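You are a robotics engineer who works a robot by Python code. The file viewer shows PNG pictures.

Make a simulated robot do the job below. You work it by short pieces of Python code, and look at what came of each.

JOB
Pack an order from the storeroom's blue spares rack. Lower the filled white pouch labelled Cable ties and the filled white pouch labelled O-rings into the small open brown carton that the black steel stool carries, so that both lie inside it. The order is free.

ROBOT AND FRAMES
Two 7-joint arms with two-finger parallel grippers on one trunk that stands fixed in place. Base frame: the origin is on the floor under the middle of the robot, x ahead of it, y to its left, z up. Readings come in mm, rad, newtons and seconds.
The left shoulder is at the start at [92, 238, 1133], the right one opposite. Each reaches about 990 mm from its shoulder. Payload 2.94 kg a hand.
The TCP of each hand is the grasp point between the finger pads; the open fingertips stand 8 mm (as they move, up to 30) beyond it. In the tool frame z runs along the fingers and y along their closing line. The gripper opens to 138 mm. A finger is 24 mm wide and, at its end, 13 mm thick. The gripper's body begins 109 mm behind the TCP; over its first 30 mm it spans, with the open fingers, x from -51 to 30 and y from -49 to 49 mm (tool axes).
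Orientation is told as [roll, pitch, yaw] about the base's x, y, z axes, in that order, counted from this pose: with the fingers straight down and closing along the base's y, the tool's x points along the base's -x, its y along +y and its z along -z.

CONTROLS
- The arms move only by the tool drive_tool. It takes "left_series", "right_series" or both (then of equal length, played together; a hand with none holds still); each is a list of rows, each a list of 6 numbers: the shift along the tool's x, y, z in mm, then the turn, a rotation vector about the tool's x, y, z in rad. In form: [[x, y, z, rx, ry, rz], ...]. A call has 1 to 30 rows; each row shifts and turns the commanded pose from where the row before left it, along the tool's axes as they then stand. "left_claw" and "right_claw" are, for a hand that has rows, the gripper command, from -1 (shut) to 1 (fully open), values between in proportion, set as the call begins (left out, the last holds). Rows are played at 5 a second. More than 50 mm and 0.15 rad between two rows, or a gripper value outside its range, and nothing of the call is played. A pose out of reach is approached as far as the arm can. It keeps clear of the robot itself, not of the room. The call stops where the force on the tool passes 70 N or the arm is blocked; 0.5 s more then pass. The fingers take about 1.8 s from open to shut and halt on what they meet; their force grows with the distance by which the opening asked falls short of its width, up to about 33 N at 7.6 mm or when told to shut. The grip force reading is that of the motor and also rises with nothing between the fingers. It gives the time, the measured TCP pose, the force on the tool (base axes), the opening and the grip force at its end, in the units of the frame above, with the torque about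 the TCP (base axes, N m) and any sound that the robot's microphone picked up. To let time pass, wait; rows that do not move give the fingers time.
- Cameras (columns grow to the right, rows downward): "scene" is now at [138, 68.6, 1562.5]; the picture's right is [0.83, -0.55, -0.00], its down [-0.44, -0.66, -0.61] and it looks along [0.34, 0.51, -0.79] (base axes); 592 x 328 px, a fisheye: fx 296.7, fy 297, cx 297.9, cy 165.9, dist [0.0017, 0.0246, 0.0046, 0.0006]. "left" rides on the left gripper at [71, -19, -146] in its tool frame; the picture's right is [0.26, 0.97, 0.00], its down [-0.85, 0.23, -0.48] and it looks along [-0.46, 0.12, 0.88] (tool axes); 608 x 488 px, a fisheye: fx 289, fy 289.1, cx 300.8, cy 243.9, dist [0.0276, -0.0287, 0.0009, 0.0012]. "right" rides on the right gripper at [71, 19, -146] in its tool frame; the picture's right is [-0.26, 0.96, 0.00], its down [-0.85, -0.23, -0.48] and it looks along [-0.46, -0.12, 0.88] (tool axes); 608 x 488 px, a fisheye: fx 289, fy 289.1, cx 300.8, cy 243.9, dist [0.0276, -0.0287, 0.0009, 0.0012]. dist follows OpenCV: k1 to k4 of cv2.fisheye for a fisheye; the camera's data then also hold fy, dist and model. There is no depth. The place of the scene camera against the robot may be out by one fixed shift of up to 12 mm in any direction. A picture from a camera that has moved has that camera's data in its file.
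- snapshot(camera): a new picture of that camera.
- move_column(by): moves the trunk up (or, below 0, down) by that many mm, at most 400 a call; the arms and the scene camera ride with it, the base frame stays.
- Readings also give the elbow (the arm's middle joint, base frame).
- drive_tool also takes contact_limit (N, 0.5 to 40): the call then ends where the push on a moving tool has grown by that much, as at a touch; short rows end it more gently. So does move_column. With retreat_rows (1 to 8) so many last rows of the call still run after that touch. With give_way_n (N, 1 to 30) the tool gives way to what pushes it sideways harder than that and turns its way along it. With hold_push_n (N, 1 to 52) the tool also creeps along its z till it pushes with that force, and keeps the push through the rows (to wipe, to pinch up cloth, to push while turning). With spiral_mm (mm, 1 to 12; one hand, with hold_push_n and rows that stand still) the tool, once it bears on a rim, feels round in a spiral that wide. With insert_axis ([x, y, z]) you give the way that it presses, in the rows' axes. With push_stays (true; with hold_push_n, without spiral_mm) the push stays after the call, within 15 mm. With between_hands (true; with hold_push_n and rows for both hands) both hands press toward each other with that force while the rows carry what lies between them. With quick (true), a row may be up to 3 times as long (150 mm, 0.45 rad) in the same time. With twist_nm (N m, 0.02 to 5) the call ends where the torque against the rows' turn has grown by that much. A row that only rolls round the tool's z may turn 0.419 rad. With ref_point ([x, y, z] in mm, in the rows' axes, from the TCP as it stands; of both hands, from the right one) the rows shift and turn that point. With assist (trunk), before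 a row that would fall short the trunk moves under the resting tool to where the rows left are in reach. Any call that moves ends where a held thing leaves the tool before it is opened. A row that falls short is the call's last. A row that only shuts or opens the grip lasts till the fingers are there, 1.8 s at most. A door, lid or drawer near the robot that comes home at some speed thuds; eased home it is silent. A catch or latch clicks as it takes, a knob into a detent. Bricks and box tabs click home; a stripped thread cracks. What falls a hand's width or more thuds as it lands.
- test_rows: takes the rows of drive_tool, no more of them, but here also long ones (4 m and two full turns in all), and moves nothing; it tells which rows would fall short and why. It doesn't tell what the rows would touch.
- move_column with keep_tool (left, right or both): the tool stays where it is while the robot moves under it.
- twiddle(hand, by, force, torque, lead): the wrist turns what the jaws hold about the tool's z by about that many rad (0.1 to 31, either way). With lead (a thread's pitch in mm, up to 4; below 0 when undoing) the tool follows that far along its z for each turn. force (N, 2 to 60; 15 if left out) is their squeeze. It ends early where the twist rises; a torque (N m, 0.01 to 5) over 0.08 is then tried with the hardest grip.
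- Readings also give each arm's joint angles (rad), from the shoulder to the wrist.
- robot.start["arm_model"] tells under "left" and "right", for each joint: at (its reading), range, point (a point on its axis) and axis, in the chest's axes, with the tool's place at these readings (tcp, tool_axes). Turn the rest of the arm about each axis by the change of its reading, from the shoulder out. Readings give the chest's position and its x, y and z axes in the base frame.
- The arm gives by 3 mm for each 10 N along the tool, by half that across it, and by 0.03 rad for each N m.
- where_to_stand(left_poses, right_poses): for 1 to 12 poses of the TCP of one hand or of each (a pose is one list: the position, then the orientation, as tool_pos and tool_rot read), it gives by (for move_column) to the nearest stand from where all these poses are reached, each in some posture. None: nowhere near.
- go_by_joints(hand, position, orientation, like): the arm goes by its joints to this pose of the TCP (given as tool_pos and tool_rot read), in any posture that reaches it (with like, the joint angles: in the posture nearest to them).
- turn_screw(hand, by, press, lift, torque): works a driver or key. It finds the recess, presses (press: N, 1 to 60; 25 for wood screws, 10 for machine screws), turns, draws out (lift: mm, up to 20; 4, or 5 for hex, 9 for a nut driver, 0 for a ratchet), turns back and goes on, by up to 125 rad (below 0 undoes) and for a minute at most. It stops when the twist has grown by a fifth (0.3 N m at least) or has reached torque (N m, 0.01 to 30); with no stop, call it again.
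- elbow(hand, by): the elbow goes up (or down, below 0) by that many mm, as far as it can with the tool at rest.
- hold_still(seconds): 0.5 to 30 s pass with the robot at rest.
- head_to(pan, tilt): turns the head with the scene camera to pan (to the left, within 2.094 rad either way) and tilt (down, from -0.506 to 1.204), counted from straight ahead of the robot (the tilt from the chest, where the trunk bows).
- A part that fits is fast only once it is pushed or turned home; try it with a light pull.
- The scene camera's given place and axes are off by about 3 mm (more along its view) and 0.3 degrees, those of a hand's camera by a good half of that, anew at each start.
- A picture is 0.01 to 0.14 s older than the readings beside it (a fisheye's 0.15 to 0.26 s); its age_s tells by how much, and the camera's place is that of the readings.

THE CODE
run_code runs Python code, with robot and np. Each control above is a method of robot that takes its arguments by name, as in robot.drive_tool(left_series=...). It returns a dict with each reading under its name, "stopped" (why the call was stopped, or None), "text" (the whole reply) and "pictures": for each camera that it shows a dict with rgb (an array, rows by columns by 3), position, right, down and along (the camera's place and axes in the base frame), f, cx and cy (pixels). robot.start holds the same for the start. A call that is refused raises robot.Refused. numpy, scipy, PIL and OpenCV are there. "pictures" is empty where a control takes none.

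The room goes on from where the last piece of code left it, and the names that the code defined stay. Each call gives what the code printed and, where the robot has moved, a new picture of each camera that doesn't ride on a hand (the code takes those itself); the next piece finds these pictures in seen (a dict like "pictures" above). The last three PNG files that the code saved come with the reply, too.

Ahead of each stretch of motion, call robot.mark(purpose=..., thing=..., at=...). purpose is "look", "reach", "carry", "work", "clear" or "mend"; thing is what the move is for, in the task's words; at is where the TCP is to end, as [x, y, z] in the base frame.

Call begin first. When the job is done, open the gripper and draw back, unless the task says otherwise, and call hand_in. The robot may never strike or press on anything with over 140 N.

Request:
begin()

```text
The code runs in /workdir/runs/start0.
time: 0.0
left_tool_pos: [292.8, 316.8, 1171.7]
left_tool_rot: [0.001, -0.001, 0.0]
left_force: [0.3, -0.3, 0.3]
left_moment: [-0.02, 0.01, 0.01]
left_grip_width: 138.1
left_gripper_force: 0.1
left_joint angles: [2.269, -0.216, 1.332, 2.126, -2.3, -2.011, -1.689]
left_elbow: [370.1, 19.8, 1263.4]
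right_tool_pos: [509.2, 19.5, 1184.3]
right_tool_rot: [0.0, 0.0, -0.001]
right_force: [-0.1, -0.2, 0.0]
right_moment: [0.02, 0.03, 0.01]
right_grip_width: 137.8
right_gripper_force: 0.0
right_joint angles: [2.089, 0.668, -1.101, 1.281, -1.203, 1.963, -1.95]
right_elbow: [428.1, -285.5, 1297.4]
trunk travel left (down, up): [-275.0, 459.0]
chest position: [51.3, 0.5, 1103.6]
chest axes: [[0.9898, -0.0004, -0.1427], [0.0004, 1.0, 0.0], [0.1427, 0.0, 0.9898]]
head pan, tilt: [0.986, 0.909]
at 0 s; pictures: scene
```

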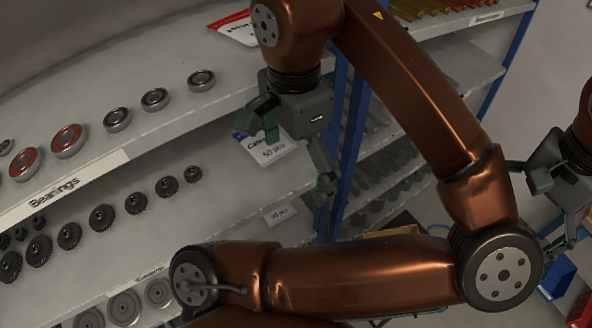

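```python
from PIL import Image
import json
def show(d):
    for k,v in d.items():
        if k=='pictures':
            for c,p in v.items():
                print(c,{kk:(vv if kk!='rgb' else vv.shape) for kk,vv in p.items()})
        elif k!='text': print(k,v)
show(robot.start)
def save(p,name,s=2,crop=None):
    im=Image.fromarray(p['rgb'])
    if crop: im=im.crop(crop)
    im=im.resize((int(im.width*s),int(im.height*s)),Image.LANCZOS); im.save(name)
P={}
for c in ['scene','left','right']:
    r=robot.snapshot(camera=c)
    P[c]=r['pictures'][c]
    save(P[c],c+'0.png',2)
    print({kk:(vv if kk!='rgb' else vv.shape) for kk,vv in P[c].items()})
```

```text
stopped None
time 0.0
left_tool_pos [292.8, 316.8, 1171.7]
left_tool_rot [0.001, -0.001, 0.0]
left_force [0.3, -0.3, 0.3]
left_moment [-0.02, 0.01, 0.01]
left_grip_width 138.1
left_gripper_force 0.1
left_joint angles [2.269, -0.216, 1.332, 2.126, -2.3, -2.011, -1.689]
left_elbow [370.1, 19.8, 1263.4]
right_tool_pos [509.2, 19.5, 1184.3]
right_tool_rot [0.0, 0.0, -0.001]
right_force [-0.1, -0.2, 0.0]
right_moment [0.02, 0.03, 0.01]
right_grip_width 137.8
right_gripper_force 0.0
right_joint angles [2.089, 0.668, -1.101, 1.281, -1.203, 1.963, -1.95]
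right_elbow [428.1, -285.5, 1297.4]
trunk travel left (down, up) [-275.0, 459.0]
chest position [51.3, 0.5, 1103.6]
chest axes [[0.9898, -0.0004, -0.1427], [0.0004, 1.0, 0.0], [0.1427, 0.0, 0.9898]]
head pan, tilt [0.986, 0.909]
scene {'position': array([ 138. ,   68.6, 1562.5]), 'right': array([ 8.332e-01, -5.530e-01, -3.000e-04]), 'down': array([-0.4369, -0.6579, -0.6135]), 'along': array([ 0.339 ,  0.5113, -0.7897]), 'f': 296.7, 'cx': 297.9, 'cy': 165.9, 'fy': 297.0, 'dist': array([0.0017, 0.0246, 0.0046, 0.0006]), 'model': 'fisheye', 'age_s': 0.186, 'rgb': (328, 592, 3)}
right {'position': array([ 439.2,   40.1, 1330.2]), 'right': array([0.2626, 0.9649, 0.0013]), 'down': array([ 0.8489, -0.2317,  0.475 ]), 'along': array([ 0.4586, -0.1236, -0.88  ]), 'f': 289.0, 'cx': 300.8, 'cy': 243.9, 'fy': 289.1, 'dist': array([ 0.0276, -0.0287,  0.0009,  0.0012]), 'model': 'fisheye', 'age_s': 0.174, 'rgb': (488, 608, 3)}
left {'position': array([ 223. ,  300. , 1317.4]), 'right': array([-0.2624,  0.965 ,  0.0014]), 'down': array([0.8492, 0.2302, 0.4752]), 'along': array([ 0.4583,  0.1258, -0.8799]), 'f': 289.0, 'cx': 300.8, 'cy': 243.9, 'fy': 289.1, 'dist': array([ 0.0276, -0.0287,  0.0009,  0.0012]), 'model': 'fisheye', 'age_s': 0.162, 'rgb': (488, 608, 3)}
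arm_model {'left': {'at': [2.2684, -0.2166, 1.33238, 2.12529, -2.29999, -2.0101, -1.69035], 'range': [[-1.15192, 2.96706], [-0.40143, 2.56563], [-2.56563, 2.56563], [0.03491, 2.51327], [-2.86234, 2.86234], [-2.00713, 2.00713], [-3.00197, 3.00197]], 'point': [[19.6, 174.9, 0.1], [36.3, 238.3, 34.3], [111.1, 166.7, 77.9], [292.6, 20.8, 202.3], [295.6, 114.0, 269.6], [192.0, 317.4, 355.6], [199.8, 317.4, 301.1]], 'axis': [[0.0001, -0.9553, -0.2955], [-0.6426, -0.2265, 0.7319], [-0.6662, 0.637, -0.3878], [-0.7138, -0.3941, 0.5789], [0.1672, -0.8986, -0.4056], [0.9827, 0.1189, 0.1418], [-0.1428, 0.0, 0.9897]], 'slides': [False, False, False, False, False, False, False], 'tcp': [228.7, 317.5, 101.2], 'tool_axes': [[-0.9897, 0.0004, -0.1428], [0.0003, 1.0, 0.0001], [0.1428, 0.0, -0.9897]]}, 'right': {'at': [2.08968, 0.66898, -1.10043, 1.2809, -1.20218, 1.9635, -1.94936], 'range': [[-1.15192, 2.96706], [-0.40143, 2.56563], [-2.56563, 2.56563], [0.03491, 2.51327], [-2.86234, 2.86234], [-2.00713, 2.00713], [-3.00197, 3.00197]], 'point': [[19.6, -175.0, 0.1], [38.5, -239.2, 31.3], [129.5, -262.6, 92.9], [343.4, -286.7, 245.7], [398.9, -206.8, 307.1], [405.3, 19.1, 399.0], [413.1, 19.2, 344.5]], 'axis': [[-0.0001, -0.9553, 0.2955], [0.4962, -0.2566, -0.8294], [0.8098, -0.2078, 0.5487], [-0.5843, -0.199, 0.7868], [0.2835, 0.8583, 0.4277], [-0.9199, 0.3695, -0.1316], [0.1418, 0.0006, -0.9899]], 'slides': [False, False, False, False, False, False, False], 'tcp': [441.7, 19.3, 144.6], 'tool_axes': [[-0.9899, -0.0002, -0.1418], [-0.0003, 1.0, 0.0005], [0.1418, 0.0006, -0.9899]]}}
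{'position': array([ 138. ,   68.6, 1562.5]), 'right': array([ 8.332e-01, -5.530e-01, -3.000e-04]), 'down': array([-0.4369, -0.6579, -0.6135]), 'along': array([ 0.339 ,  0.5113, -0.7897]), 'f': 296.7, 'cx': 297.9, 'cy': 165.9, 'fy': 297.0, 'dist': array([0.0017, 0.0246, 0.0046, 0.0006]), 'model': 'fisheye', 'age_s': 0.186, 'rgb': (328, 592, 3)}
{'position': array([ 223. ,  300. , 1317.4]), 'right': array([-0.2624,  0.965 ,  0.0014]), 'down': array([0.8492, 0.2302, 0.4752]), 'along': array([ 0.4583,  0.1258, -0.8799]), 'f': 289.0, 'cx': 300.8, 'cy': 243.9, 'fy': 289.1, 'dist': array([ 0.0276, -0.0287,  0.0009,  0.0012]), 'model': 'fisheye', 'age_s': 0.162, 'rgb': (488, 608, 3)}
{'position': array([ 439.2,   40.1, 1330.2]), 'right': array([0.2626, 0.9649, 0.0013]), 'down': array([ 0.8489, -0.2317,  0.475 ]), 'along': array([ 0.4586, -0.1236, -0.88  ]), 'f': 289.0, 'cx': 300.8, 'cy': 243.9, 'fy': 289.1, 'dist': array([ 0.0276, -0.0287,  0.0009,  0.0012]), 'model': 'fisheye', 'age_s': 0.174, 'rgb': (488, 608, 3)}
at 0 s; pictures: scene0.png, left0.png, right0.png
```

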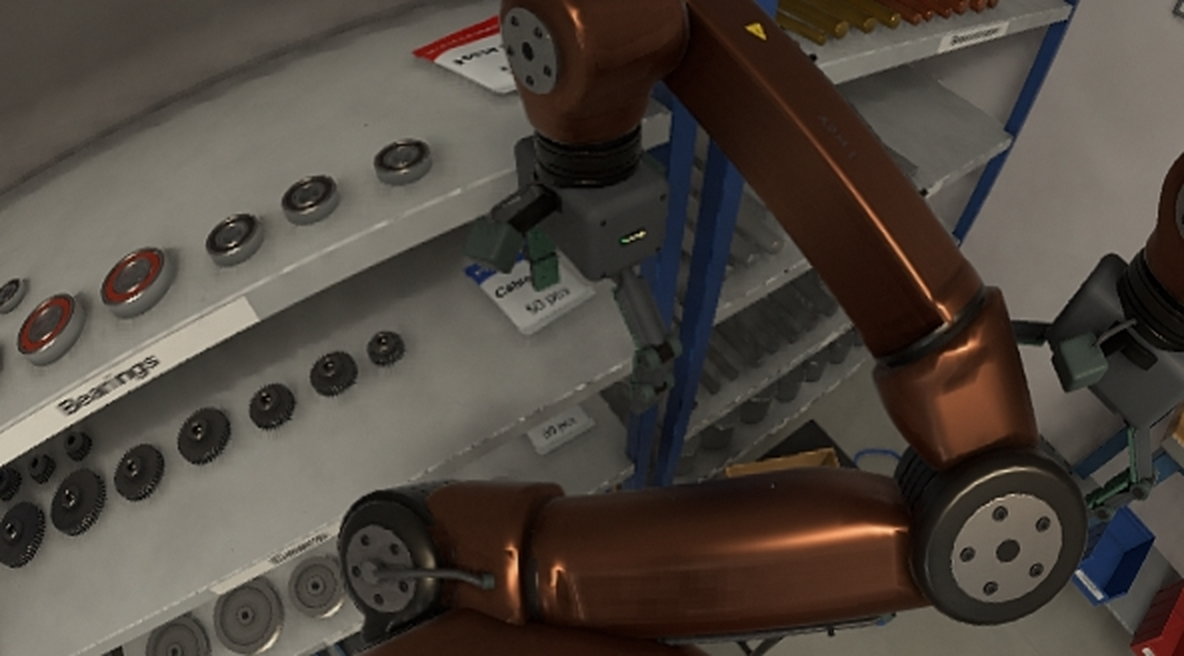

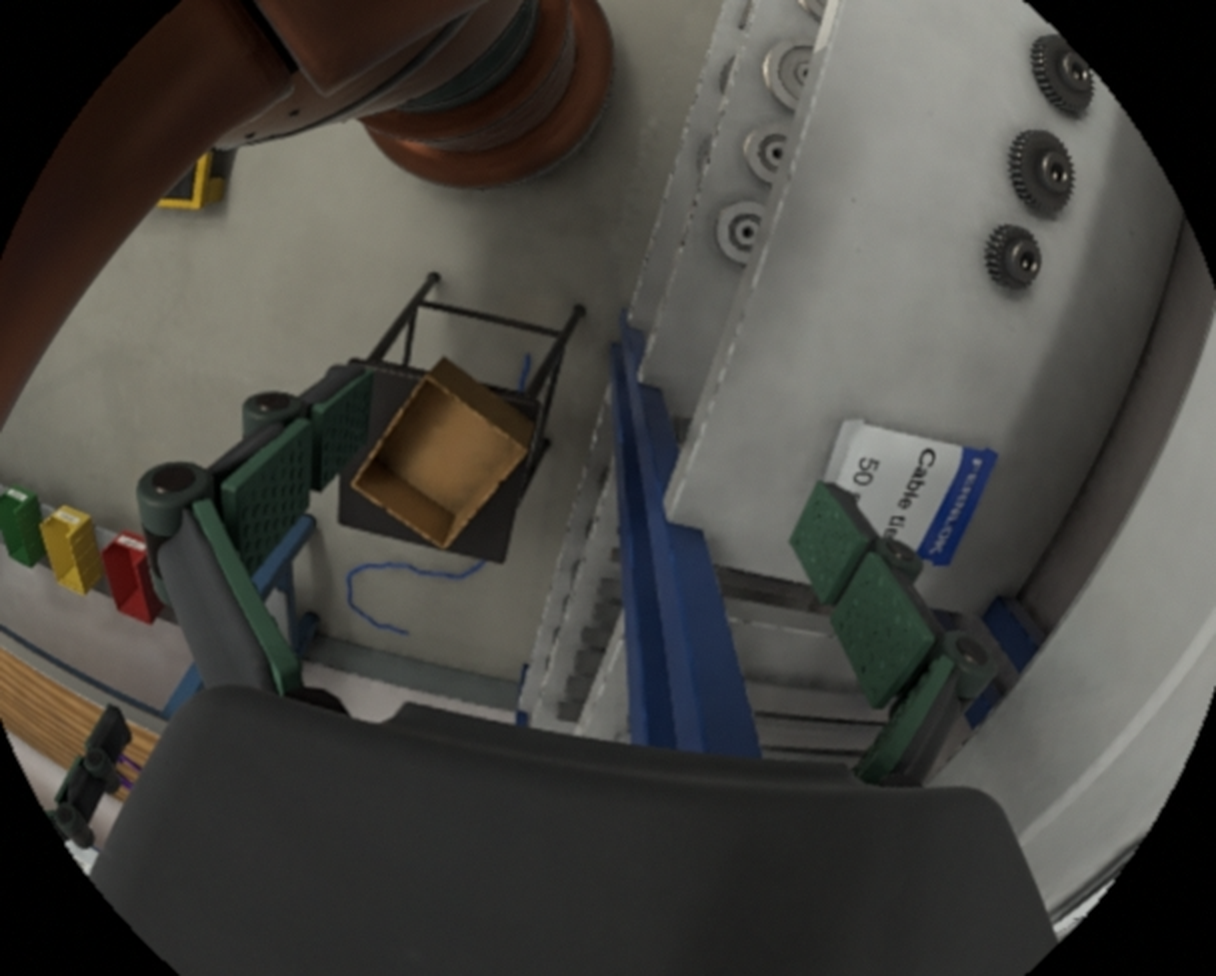

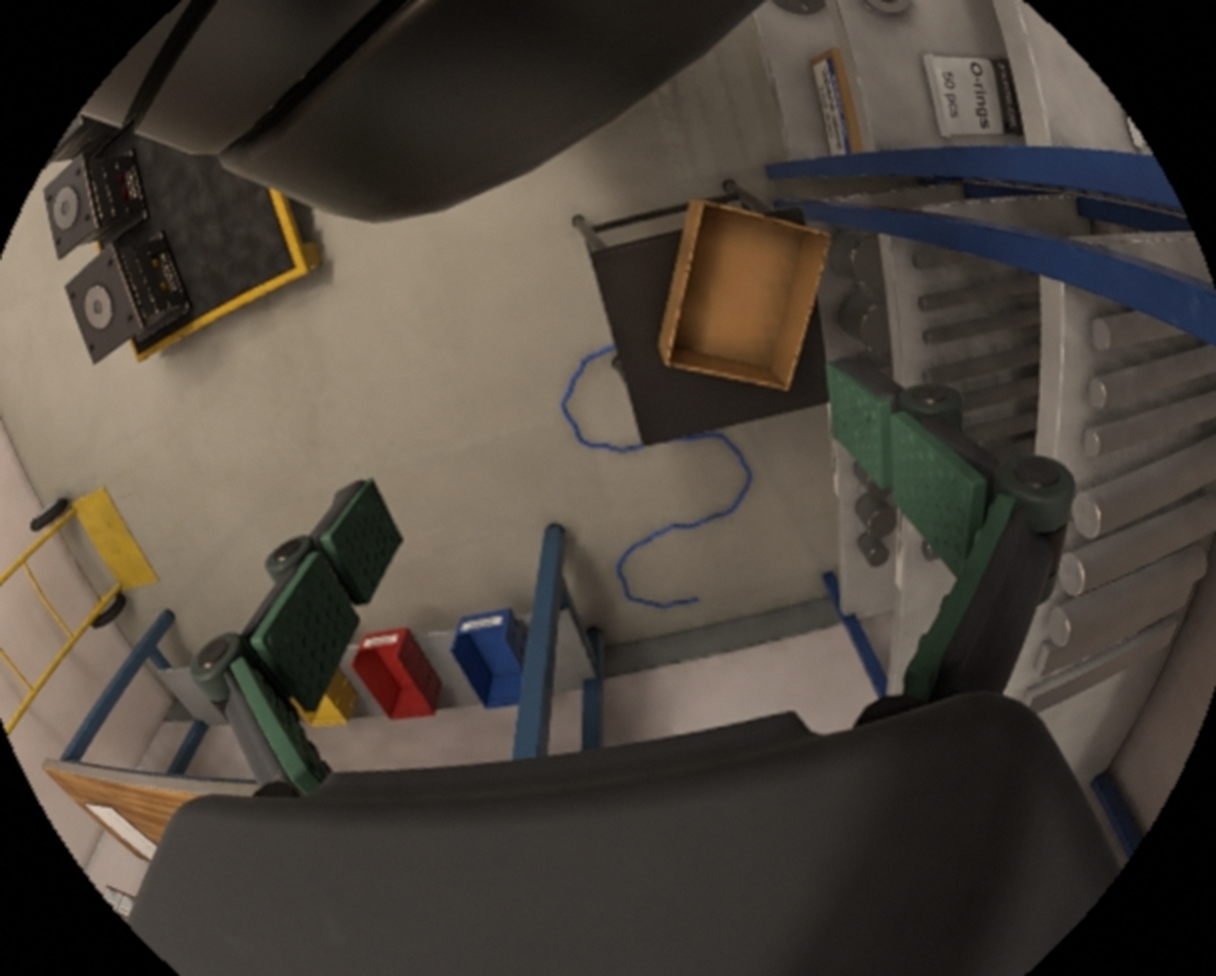

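```python
import cv2
from PIL import ImageDraw
def zoom(p,name,box,s=6,grid=10):
    x0,y0,x1,y1=box
    im=Image.fromarray(p['rgb']).crop(box).resize(((x1-x0)*s,(y1-y0)*s),Image.BICUBIC)
    d=ImageDraw.Draw(im)
    if grid:
        for x in range((x0//grid+1)*grid,x1,grid):
            X=(x-x0+0.5)*s; d.line([(X,0),(X,6)],fill=(255,255,0)); d.text((X-8,7),str(x),fill=(255,255,0))
        for y in range((y0//grid+1)*grid,y1,grid):
            Y=(y-y0+0.5)*s; d.line([(0,Y),(6,Y)],fill=(255,255,0)); d.text((8,Y-5),str(y),fill=(255,255,0))
    im.save(name)
def ray(p,u,v):
    K=np.array([[p['f'],0,p['cx']],[0,p['fy'],p['cy']],[0,0,1.]])
    x=(u-p['cx'])/p['f']; y=(v-p['cy'])/p['fy']
    td=np.hypot(x,y); k=p['dist']; t=td
    for _ in range(30):
        f=t*(1+k[0]*t**2+k[1]*t**4+k[2]*t**6+k[3]*t**8)-td
        df=1+3*k[0]*t**2+5*k[1]*t**4+7*k[2]*t**6+9*k[3]*t**8
        t-=f/df
    s=np.sin(t)/max(td,1e-9)
    d=x*s*np.array(p['right'])+y*s*np.array(p['down'])+np.cos(t)*np.array(p['along'])
    return np.array(p['position'],float),d/np.linalg.norm(d)
def proj(p,X):
    d=np.array(X,float)-p['position']
    x,y,z=d@p['right'],d@p['down'],d@p['along']
    r=np.hypot(x,y); t=np.arctan2(r,z); k=p['dist']
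    td=t*(1+k[0]*t**2+k[1]*t**4+k[2]*t**6+k[3]*t**8)
    return np.array([p['cx']+p['f']*td*x/max(r,1e-9),p['cy']+p['fy']*td*y/max(r,1e-9)])
def tri(*obs):
    A=np.zeros((3,3));b=np.zeros(3);rs=[]
    for p,u,v in obs:
        o,d=ray(p,u,v);M=np.eye(3)-np.outer(d,d);A+=M;b+=M@o;rs.append((o,M))
    X=np.linalg.solve(A,b)
    return X.round(1),[round(float(np.linalg.norm(M@(X-o))),1) for o,M in rs]
def onp(p,u,v,val,ax=2):
    o,d=ray(p,u,v); return (o+d*(val-o[ax])/d[ax]).round(1)
zoom(P['scene'],'a.png',(200,90,360,250),6)
zoom(P['left'],'b.png',(320,170,540,340),5)
zoom(P['right'],'c.png',(390,0,600,150),6)
```

```text
at 0 s; pictures: a.png, b.png, c.png
```

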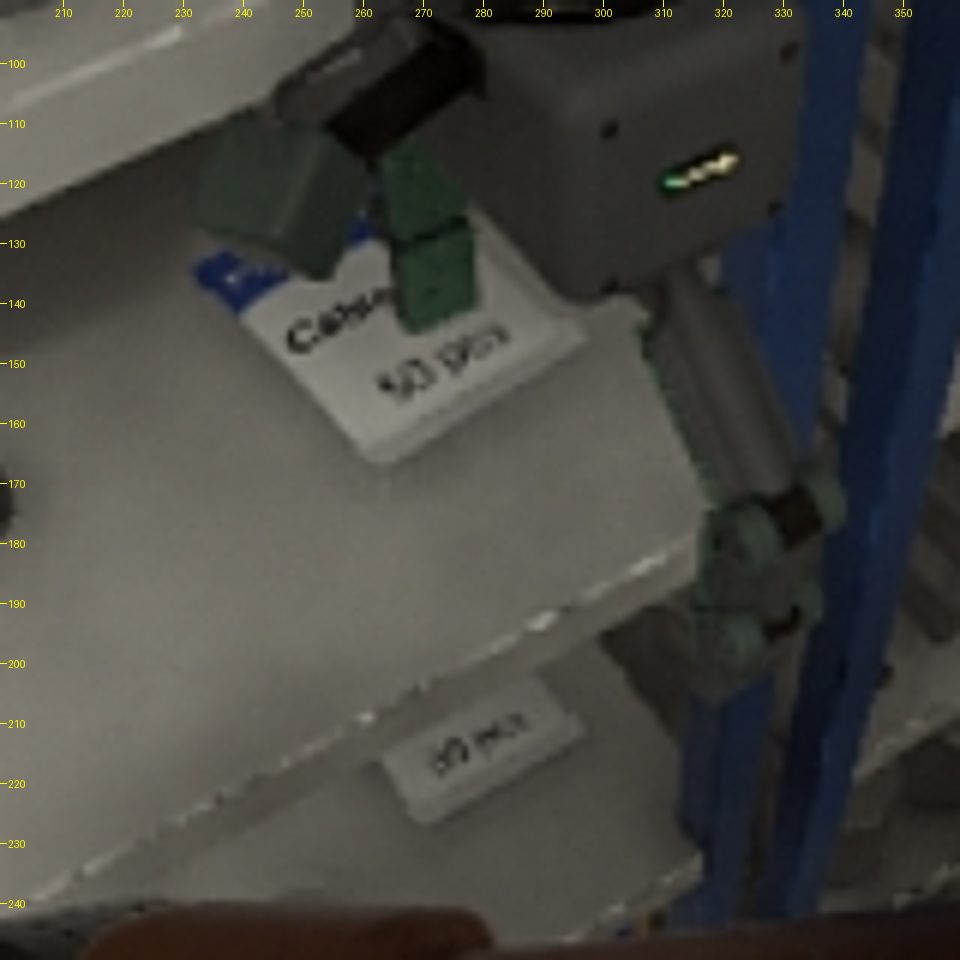

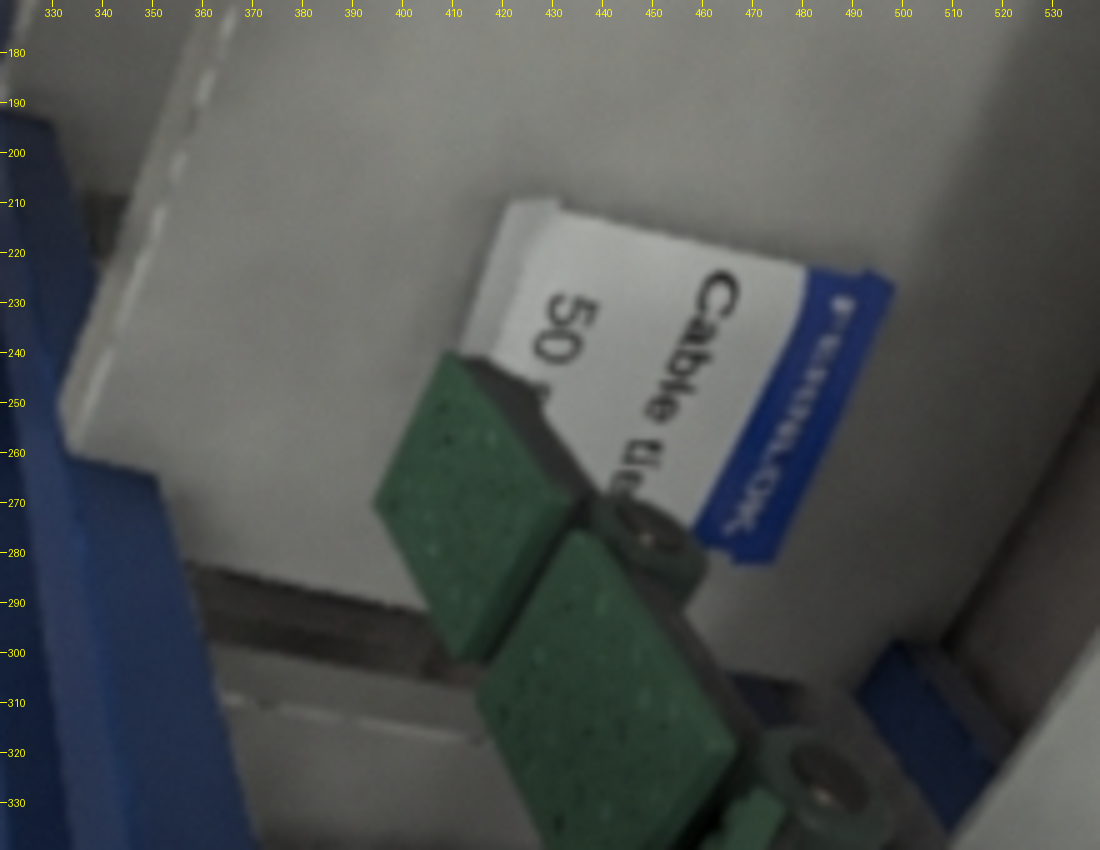

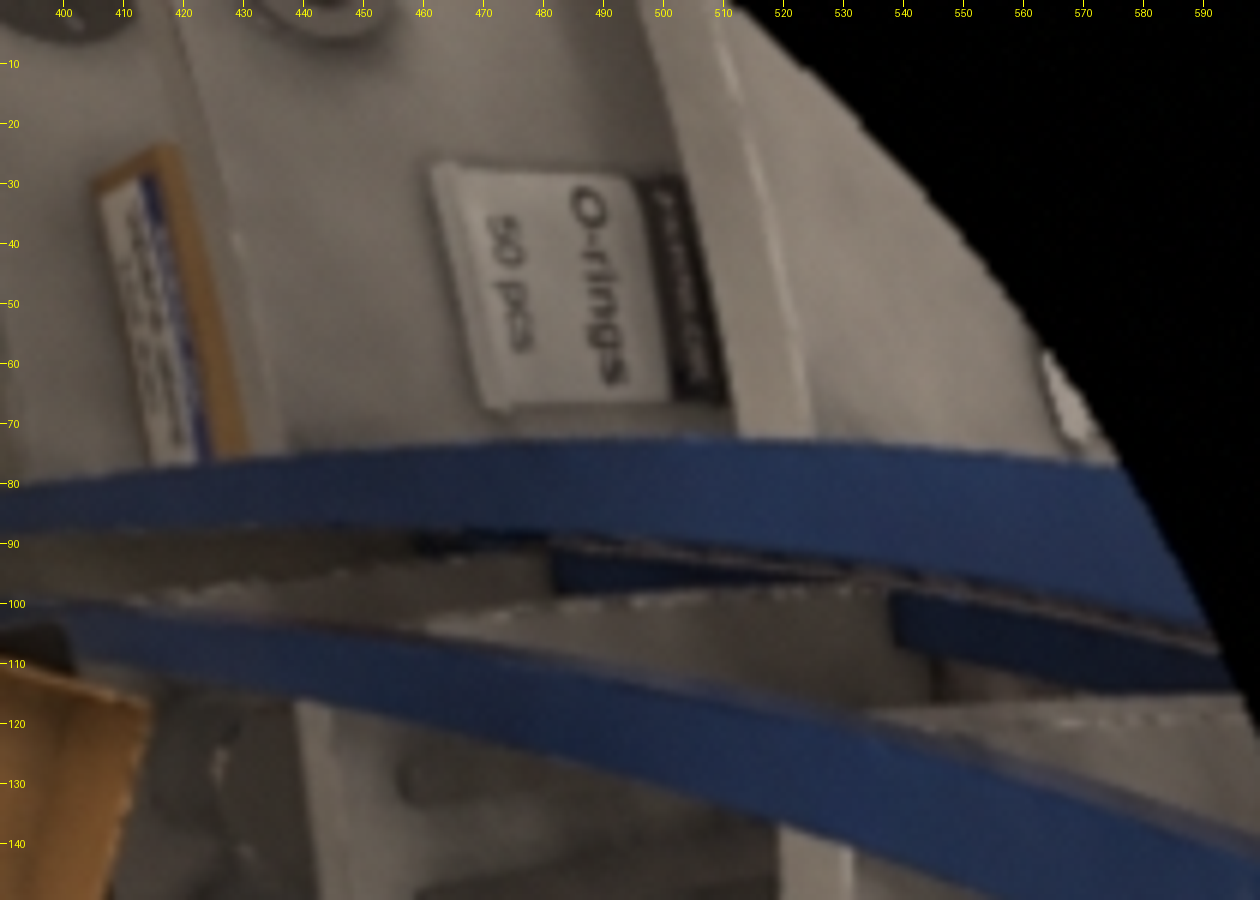

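```python
S,L,R=P['scene'],P['left'],P['right']
print('CT near-left',tri((S,263,167),(L,422,210)))
print('CT far-left',tri((S,231.5,134),(L,498,227)))
print('CT C',tri((S,249.5,145.5),(L,463,227)))
print('CT near right',tri((S,297.5,146),(R,569,75)))
print('CT near left R',tri((S,263,167),(R,564,58)))
print('OR near-left',tri((S,270,227),(R,461.5,27)))
print('OR near-right',tri((S,297,211),(R,471,68)))
print('gear small',tri((S,192,172.5),(L,512,130)))
print('gear 2',tri((S,167,184),(L,527,86)))
zoom(L,'a.png',(150,120,330,300),6)
zoom(R,'b.png',(270,70,450,240),6)
zoom(S,'c.png',(330,180,470,260),8)
```

```text
CT near-left (array([306.1, 479.7, 996.5]), [2.7, 2.7])
CT far-left (array([ 282.5,  586. , 1029.9]), [4.3, 4.3])
CT C (array([ 279.8,  467.1, 1103.8]), [0.8, 0.8])
CT near right (array([441.1, 527.9, 943.1]), [0.9, 0.9])
CT near left R (array([382.8, 625.5, 829.7]), [28.4, 28.4])
OR near-left (array([311.6, 510.2, 606.1]), [2.7, 2.7])
OR near-right (array([429. , 513.3, 602.7]), [3.2, 3.2])
gear small (array([151.6, 590.1, 965.8]), [0.2, 0.2])
gear 2 (array([ 79. , 588.1, 972. ]), [0.1, 0.1])
at 0 s; pictures: a.png, b.png, c.png
```

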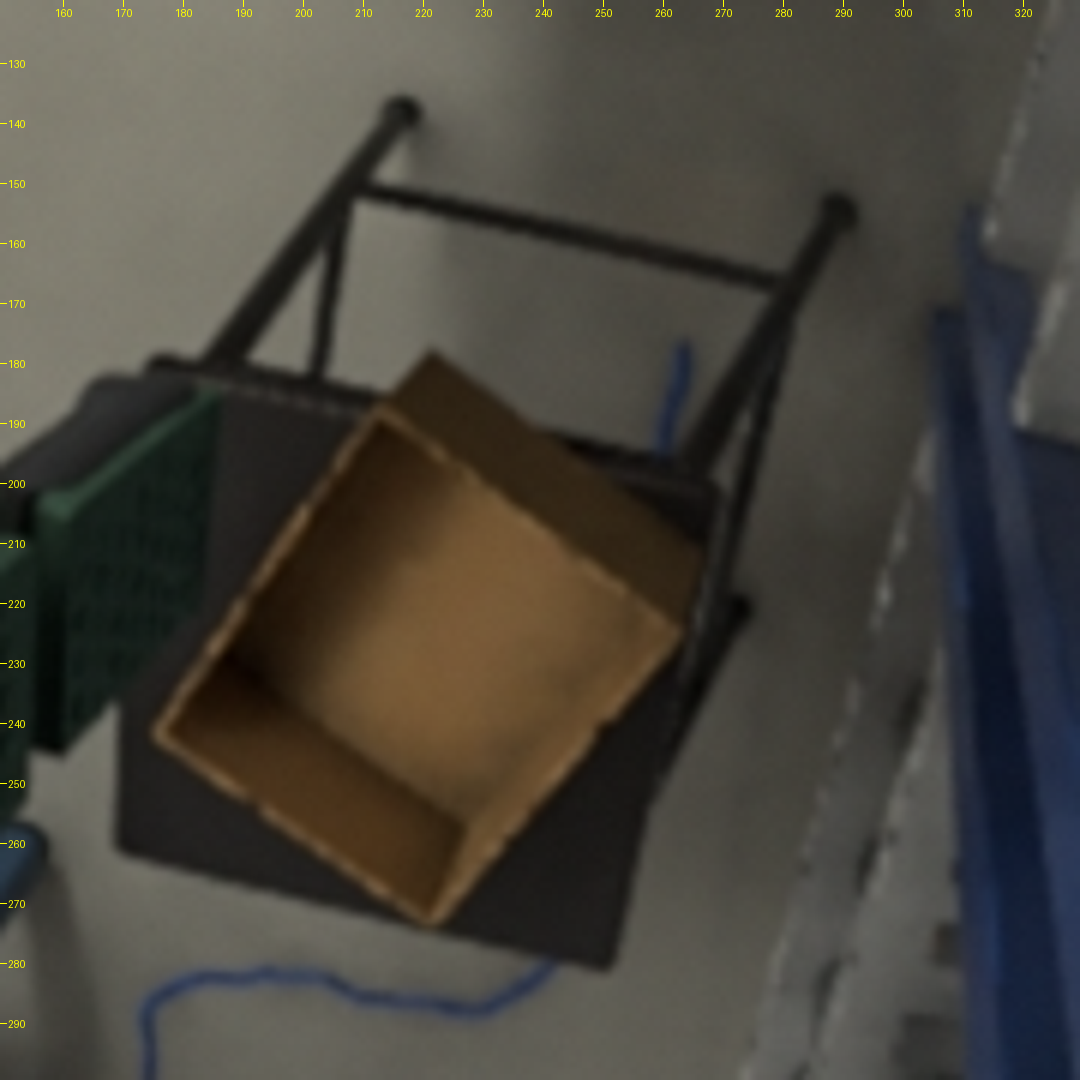

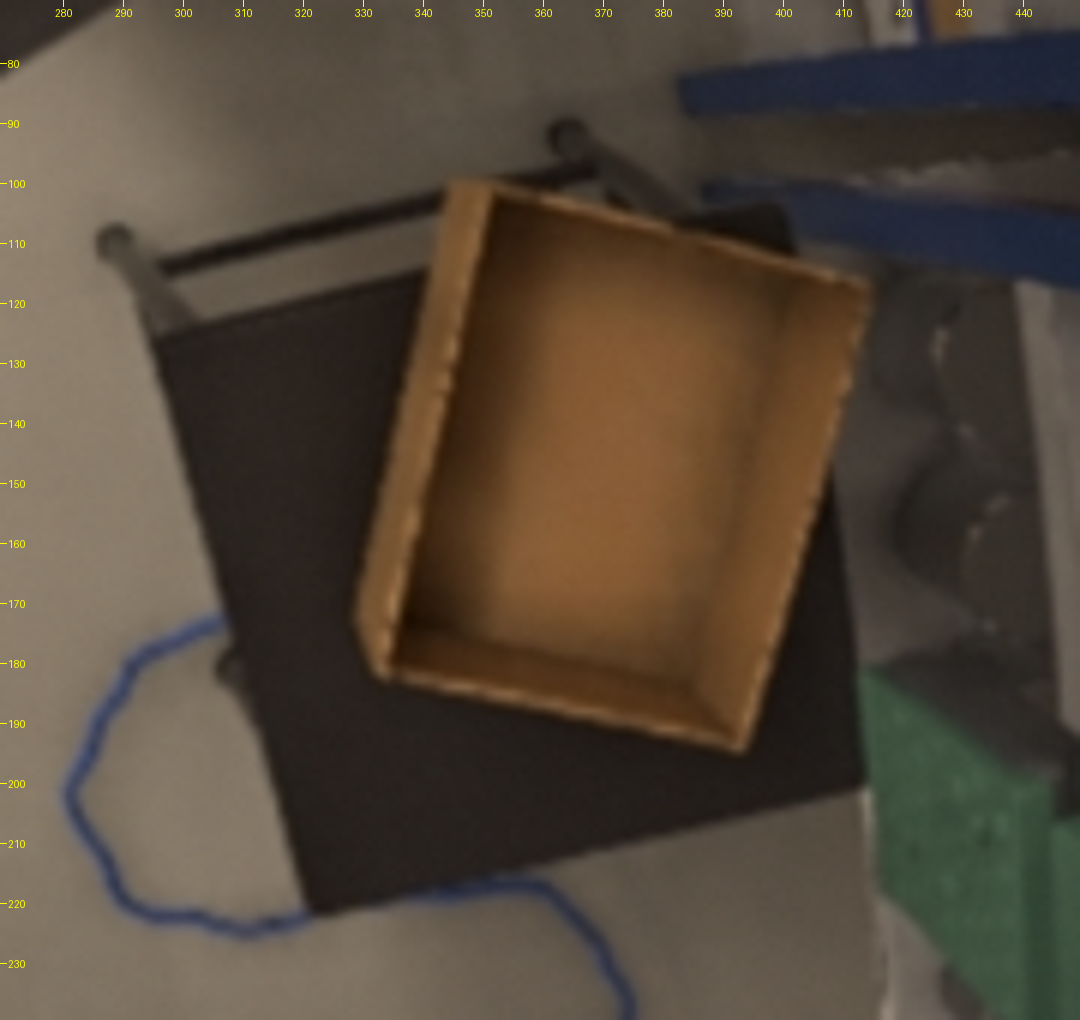

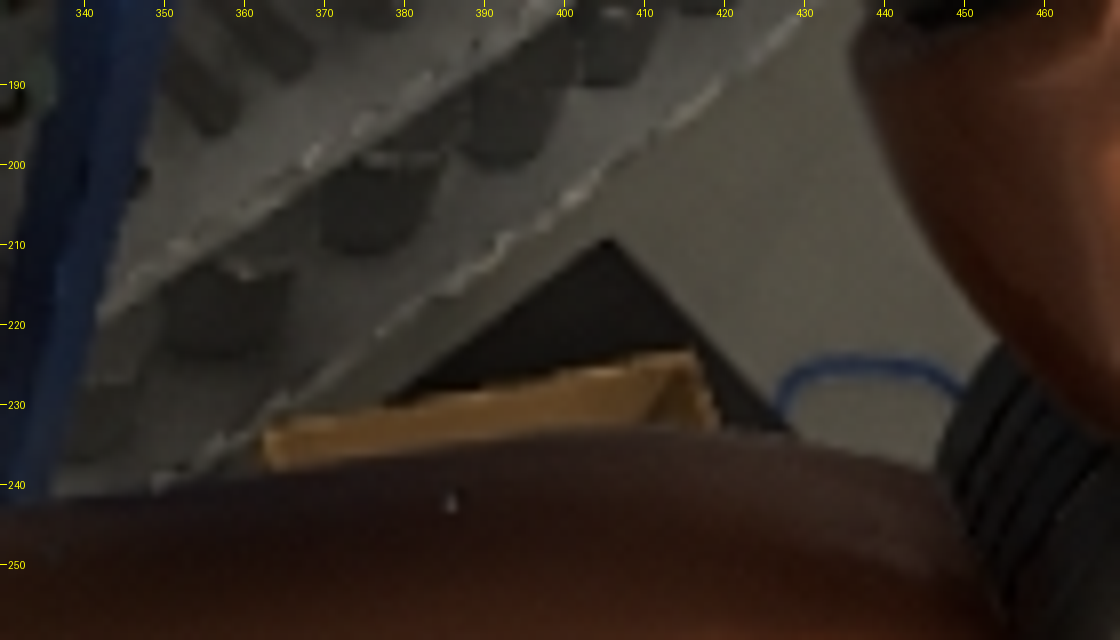

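```python
print('rim A (near right)',tri((L,212.7,187.5),(R,350,100)))
print('rim B (near left)',tri((L,263,224.5),(R,414.5,116.5),(S,362.5,233)))
print('rim C (far left)',tri((L,221.5,274),(R,393.5,195),(S,416,223.5)))
print('rim D (far right)',tri((L,175,242),(R,333,182.5)))
print('bottom A',tri((L,221.5,178),(R,344.5,99.5)))
print('bottom C inner',tri((L,227,256.5),(R,385,184)))
print('stool far left',tri((L,251,281),(R,414,200.5),(S,405.5,209)))
print('stool far right',tri((L,168.5,261),(R,321.5,222.5)))
print('stool near left',tri((L,269,200.5),(R,399.5,104)))
print('stool near right',tri((L,175,180),(R,295,126)))
print('foot',tri((L,216,138),(R,288.5,110)),tri((L,289,155),(R,364,92)))
# shelf 2 front edge
for z in (930,940,950,960):
    print(z,'S',onp(S,315,180,z),onp(S,260,208.5,z),onp(S,205,239,z),'L',onp(L,334,259,z),onp(L,365,174,z),'R',onp(R,524,71,z),onp(R,510,10,z))
```

```text
rim A (near right) (array([466.4, 147.6, 668.8]), [1.9, 1.9])
rim B (near left) (array([531.2, 286.8, 681.5]), [4.4, 3.8, 7.0])
rim C (far left) (array([712.9, 204.1, 673.6]), [5.1, 3.1, 8.1])
rim D (far right) (array([643.7,  64. , 669.9]), [0.4, 0.4])
bottom A (array([465.6, 147.9, 585.8]), [2.2, 2.2])
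bottom C inner (array([704.8, 203.6, 588.7]), [3.0, 3.0])
stool far left (array([782.1, 287.7, 582.3]), [5.5, 4.1, 9.2])
stool far right (array([780.5,   9.8, 577.2]), [0.4, 0.4])
stool near left (array([502.8, 287.6, 576. ]), [0.6, 0.6])
stool near right (array([502.9,  11.6, 575.6]), [3.5, 3.5])
foot (array([467.9, -19.7,  50.8]), [0.6, 0.6]) (array([467.7, 314.2,  52.4]), [1.3, 1.3])
930 S [420.9 414.7 930. ] [258.8 419.3 930. ] [104.8 417.3 930. ] L [437.2 413.  930. ] [295.  412.5 930. ] R [438.7 410.6 930. ] [331.7 410.3 930. ]
940 S [416.5 409.2 940. ] [256.9 413.8 940. ] [105.3 411.8 940. ] L [431.6 410.1 940. ] [293.1 409.6 940. ] R [438.7 401.4 940. ] [334.4 401.1 940. ]
950 S [412.  403.7 950. ] [255.  408.2 950. ] [105.8 406.3 950. ] L [426.1 407.1 950. ] [291.3 406.7 950. ] R [438.7 392.1 950. ] [337.1 391.8 950. ]
960 S [407.5 398.3 960. ] [253.1 402.7 960. ] [106.4 400.7 960. ] L [420.6 404.2 960. ] [289.4 403.8 960. ] R [438.8 382.8 960. ] [339.8 382.6 960. ]
at 0 s; pictures: none, as the robot has not moved
```

```python
for z in (580,590,600,610,620):
    print(z,'S',onp(S,315,233,z),onp(S,296,245,z),'L',onp(L,320,189,z),onp(L,342,120,z),'R',onp(R,436,72,z),onp(R,429,39,z),onp(R,421,10,z))
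for z in (1230,1240,1250,1260,1270,1280):
    print(z,'S',onp(S,229,95,z),onp(S,202,107,z),onp(S,130,145,z),'L',onp(L,512,420,z),onp(L,590,330,z))
for z in (930,940,950,960):
    print('CT',z,'L',onp(L,422,210,z),onp(L,498,227,z),onp(L,474,282,z),'S',onp(S,263,167,z),onp(S,231.5,134,z),onp(S,297.5,146,z),'R',onp(R,564,58,z),onp(R,569,75,z))
for z in (600,610,620):
    print('OR',z,'R',onp(R,461.5,27,z),onp(R,471,68,z),onp(R,503,29,z),onp(R,510,67,z),'S',onp(S,270,227,z),onp(S,297,211,z))
zoom(S,'a.png',(0,0,300,200),4,20)
zoom(L,'b.png',(280,0,608,488),3,20)
zoom(R,'c.png',(360,0,608,400),3,20)
```

```text
580 S [441.3 414.2 580. ] [358.1 413.  580. ] L [433.6 411.2 580. ] [242.8 412.5 580. ] R [431.2 409.1 580. ] [338.4 410.9 580. ] [253.5 411.4 580. ]
590 S [438.2 410.7 590. ] [355.8 409.5 590. ] L [430.7 409.7 590. ] [242.5 411.  590. ] R [431.3 404.2 590. ] [339.8 406.  590. ] [256.  406.4 590. ]
600 S [435.1 407.2 600. ] [353.6 406.  600. ] L [427.9 408.2 600. ] [242.2 409.4 600. ] R [431.4 399.3 600. ] [341.1 401.  600. ] [258.4 401.5 600. ]
610 S [432.1 403.7 610. ] [351.4 402.5 610. ] L [425.  406.7 610. ] [242.  407.9 610. ] R [431.5 394.4 610. ] [342.5 396.1 610. ] [260.9 396.5 610. ]
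620 S [429.  400.2 620. ] [349.1 399.  620. ] L [422.2 405.2 620. ] [241.7 406.4 620. ] R [431.6 389.4 620. ] [343.8 391.2 620. ] [263.4 391.6 620. ]
1230 S [ 266.5  489.8 1230. ] [ 212.   488.6 1230. ] [  68.6  478.5 1230. ] L [ 402.9  562.5 1230. ] [ 283.  549. 1230.]
1240 S [ 262.6  477.1 1240. ] [ 209.7  475.9 1240. ] [  70.7  466.2 1240. ] L [ 382.3  532.5 1240. ] [ 276.2  520.5 1240. ]
1250 S [ 258.8  464.5 1250. ] [ 207.5  463.3 1250. ] [  72.8  453.8 1250. ] L [ 361.8  502.4 1250. ] [ 269.3  492.  1250. ]
1260 S [ 254.9  451.8 1260. ] [ 205.3  450.7 1260. ] [  74.9  441.5 1260. ] L [ 341.2  472.4 1260. ] [ 262.4  463.5 1260. ]
1270 S [ 251.   439.1 1270. ] [ 203.1  438.  1270. ] [  77.   429.2 1270. ] L [ 320.6  442.4 1270. ] [ 255.6  435.  1270. ]
1280 S [ 247.2  426.5 1280. ] [ 200.8  425.4 1280. ] [  79.1  416.8 1280. ] L [ 300.   412.3 1280. ] [ 248.7  406.6 1280. ]
CT 930 L [320.2 517.7 930. ] [302.9 677.3 930. ] [418.1 692.7 930. ] S [328.8 527.2 930. ] [310.1 690.1 930. ] [448.3 538.6 930. ] R [408.2 535.  930. ] [440.6 543.1 930. ]
CT 940 L [317.7 512.1 940. ] [300.9 667.6 940. ] [413.  682.6 940. ] S [325.8 519.9 940. ] [307.4 680.3 940. ] [443.4 531.1 940. ] R [409.  522.6 940. ] [440.6 530.5 940. ]
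CT 950 L [315.2 506.5 950. ] [298.8 657.8 950. ] [408.  672.4 950. ] S [322.8 512.7 950. ] [304.7 670.4 950. ] [438.5 523.7 950. ] R [409.8 510.3 950. ] [440.5 518.  950. ]
CT 960 L [312.6 500.9 960. ] [296.8 648.1 960. ] [403.  662.3 960. ] S [319.8 505.4 960. ] [301.9 660.6 960. ] [433.6 516.3 960. ] R [410.5 497.9 960. ] [440.5 505.4 960. ]
OR 600 R [309.6 511.1 600. ] [427.6 511.6 600. ] [309.6 662.8 600. ] [426.8 658.1 600. ] S [314.  515.8 600. ] [431.7 517.7 600. ]
OR 610 R [311.4 504.7 610. ] [427.8 505.2 610. ] [311.4 654.2 610. ] [427.  649.7 610. ] S [312.2 511.1 610. ] [428.6 513.1 610. ]
OR 620 R [313.2 498.2 620. ] [427.9 498.7 620. ] [313.1 645.7 620. ] [427.2 641.2 620. ] S [310.3 506.5 620. ] [425.6 508.4 620. ]
at 0 s; pictures: a.png, b.png, c.png
```

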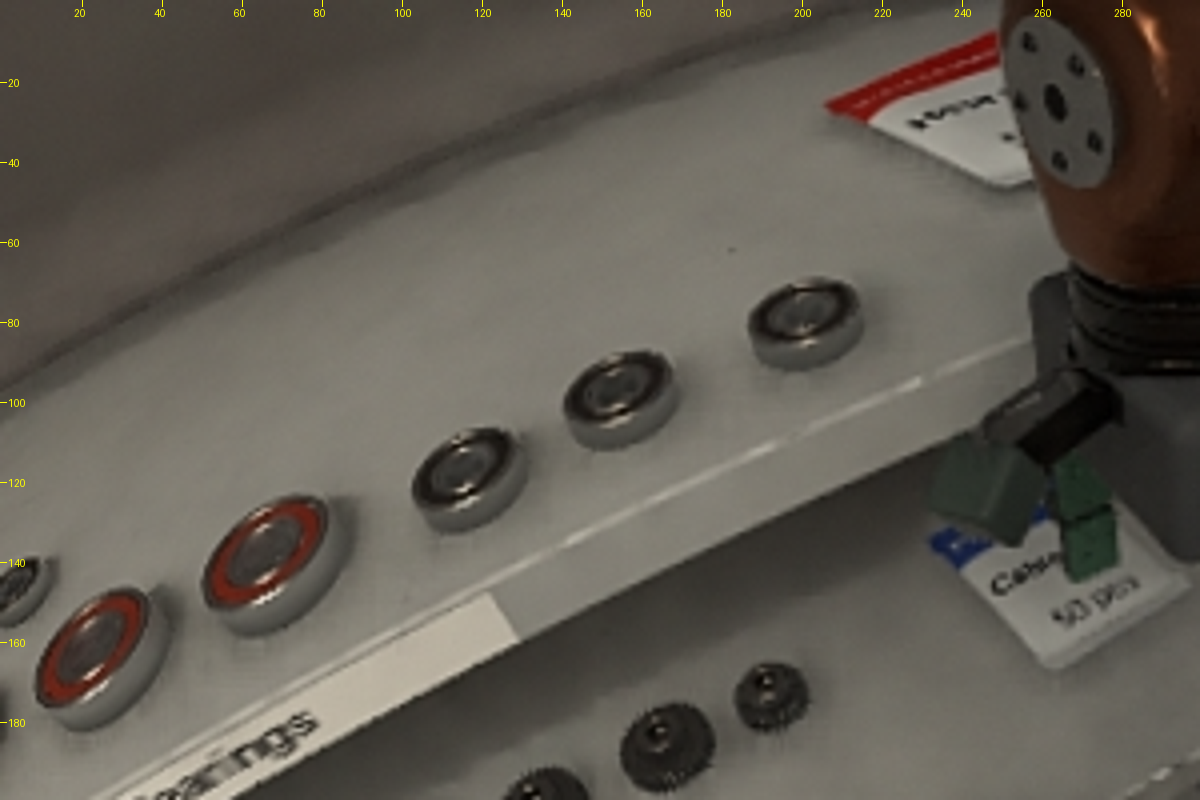

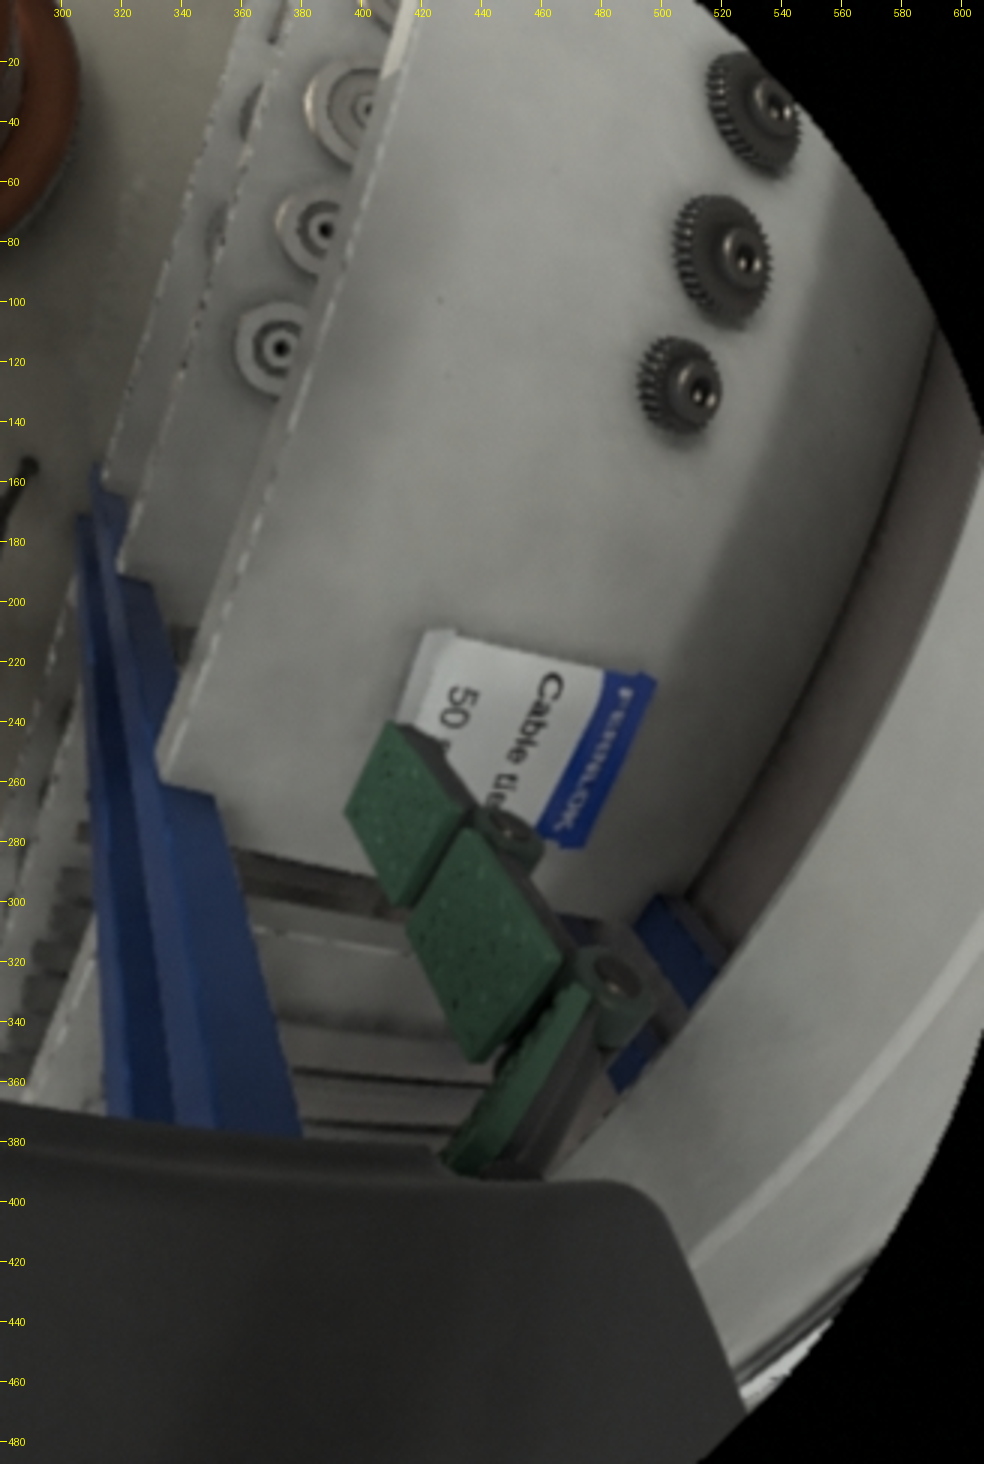

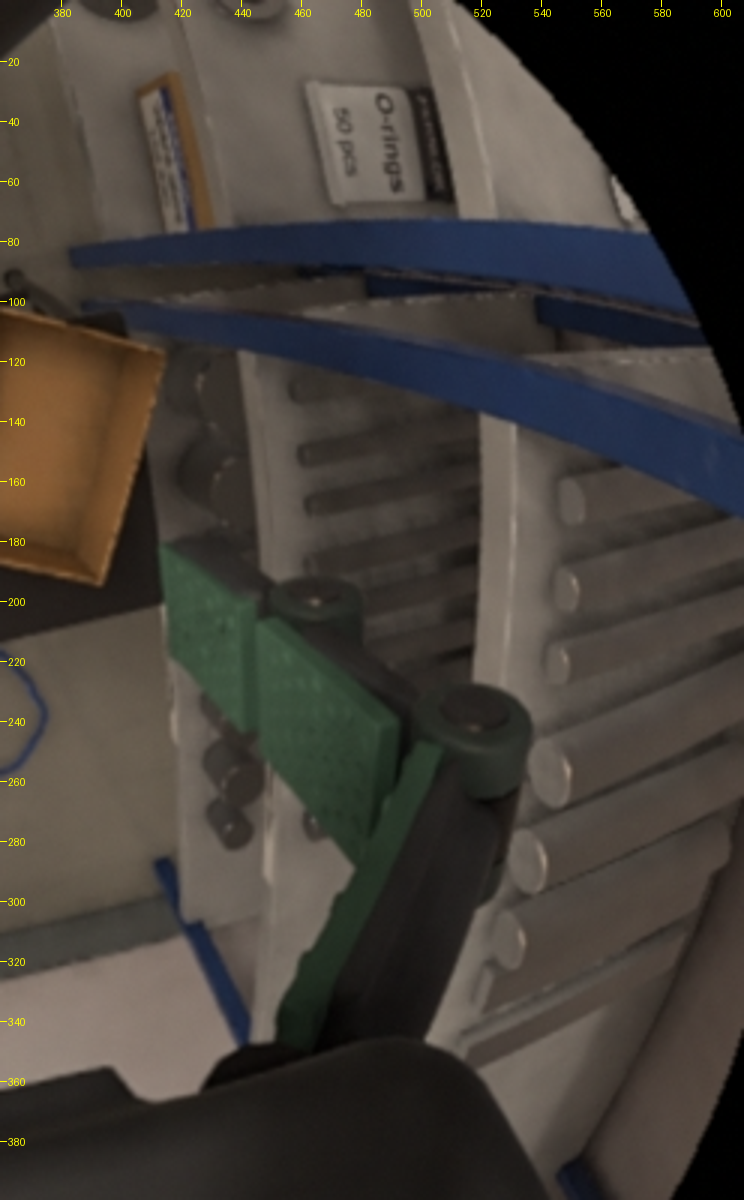

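```python
from scipy.spatial.transform import Rotation as Rot
R0=np.diag([-1.,1,-1])
def Rm(rpy): return Rot.from_euler('xyz',rpy).as_matrix()@R0
def rpy(M): return Rot.from_matrix(M@R0.T).as_euler('xyz')
st=robot.start
TL=np.array(st['left_tool_pos']); RL=Rm(st['left_tool_rot'])
def totool(X,T=TL,M=RL): return (M.T@(np.array(X)-T)).round(1)
for uv in [(409,240),(394,270),(412,303),(433,271),(435,275),(415,309),(437,353),(467,319)]:
    print(uv,totool(onp(L,*uv,TL[1]+69,1)))
zoom(L,'a.png',(50,160,230,380),5)
zoom(L,'b.png',(380,220,540,410),6)
zoom(S,'c.png',(490,100,592,280),6)
```

```text
(409, 240) [10.9 69.   6.3]
(394, 270) [-12.4  69.    6.9]
(412, 303) [-10.7  69.  -28.9]
(433, 271) [ 12.7  69.  -31.1]
(435, 275) [ 12.3  69.  -34.3]
(415, 309) [-10.6  69.  -34.2]
(437, 353) [ -9.3  69.1 -67.2]
(467, 319) [ 14.2  69.1 -69.5]
at 0 s; pictures: a.png, b.png, c.png
```

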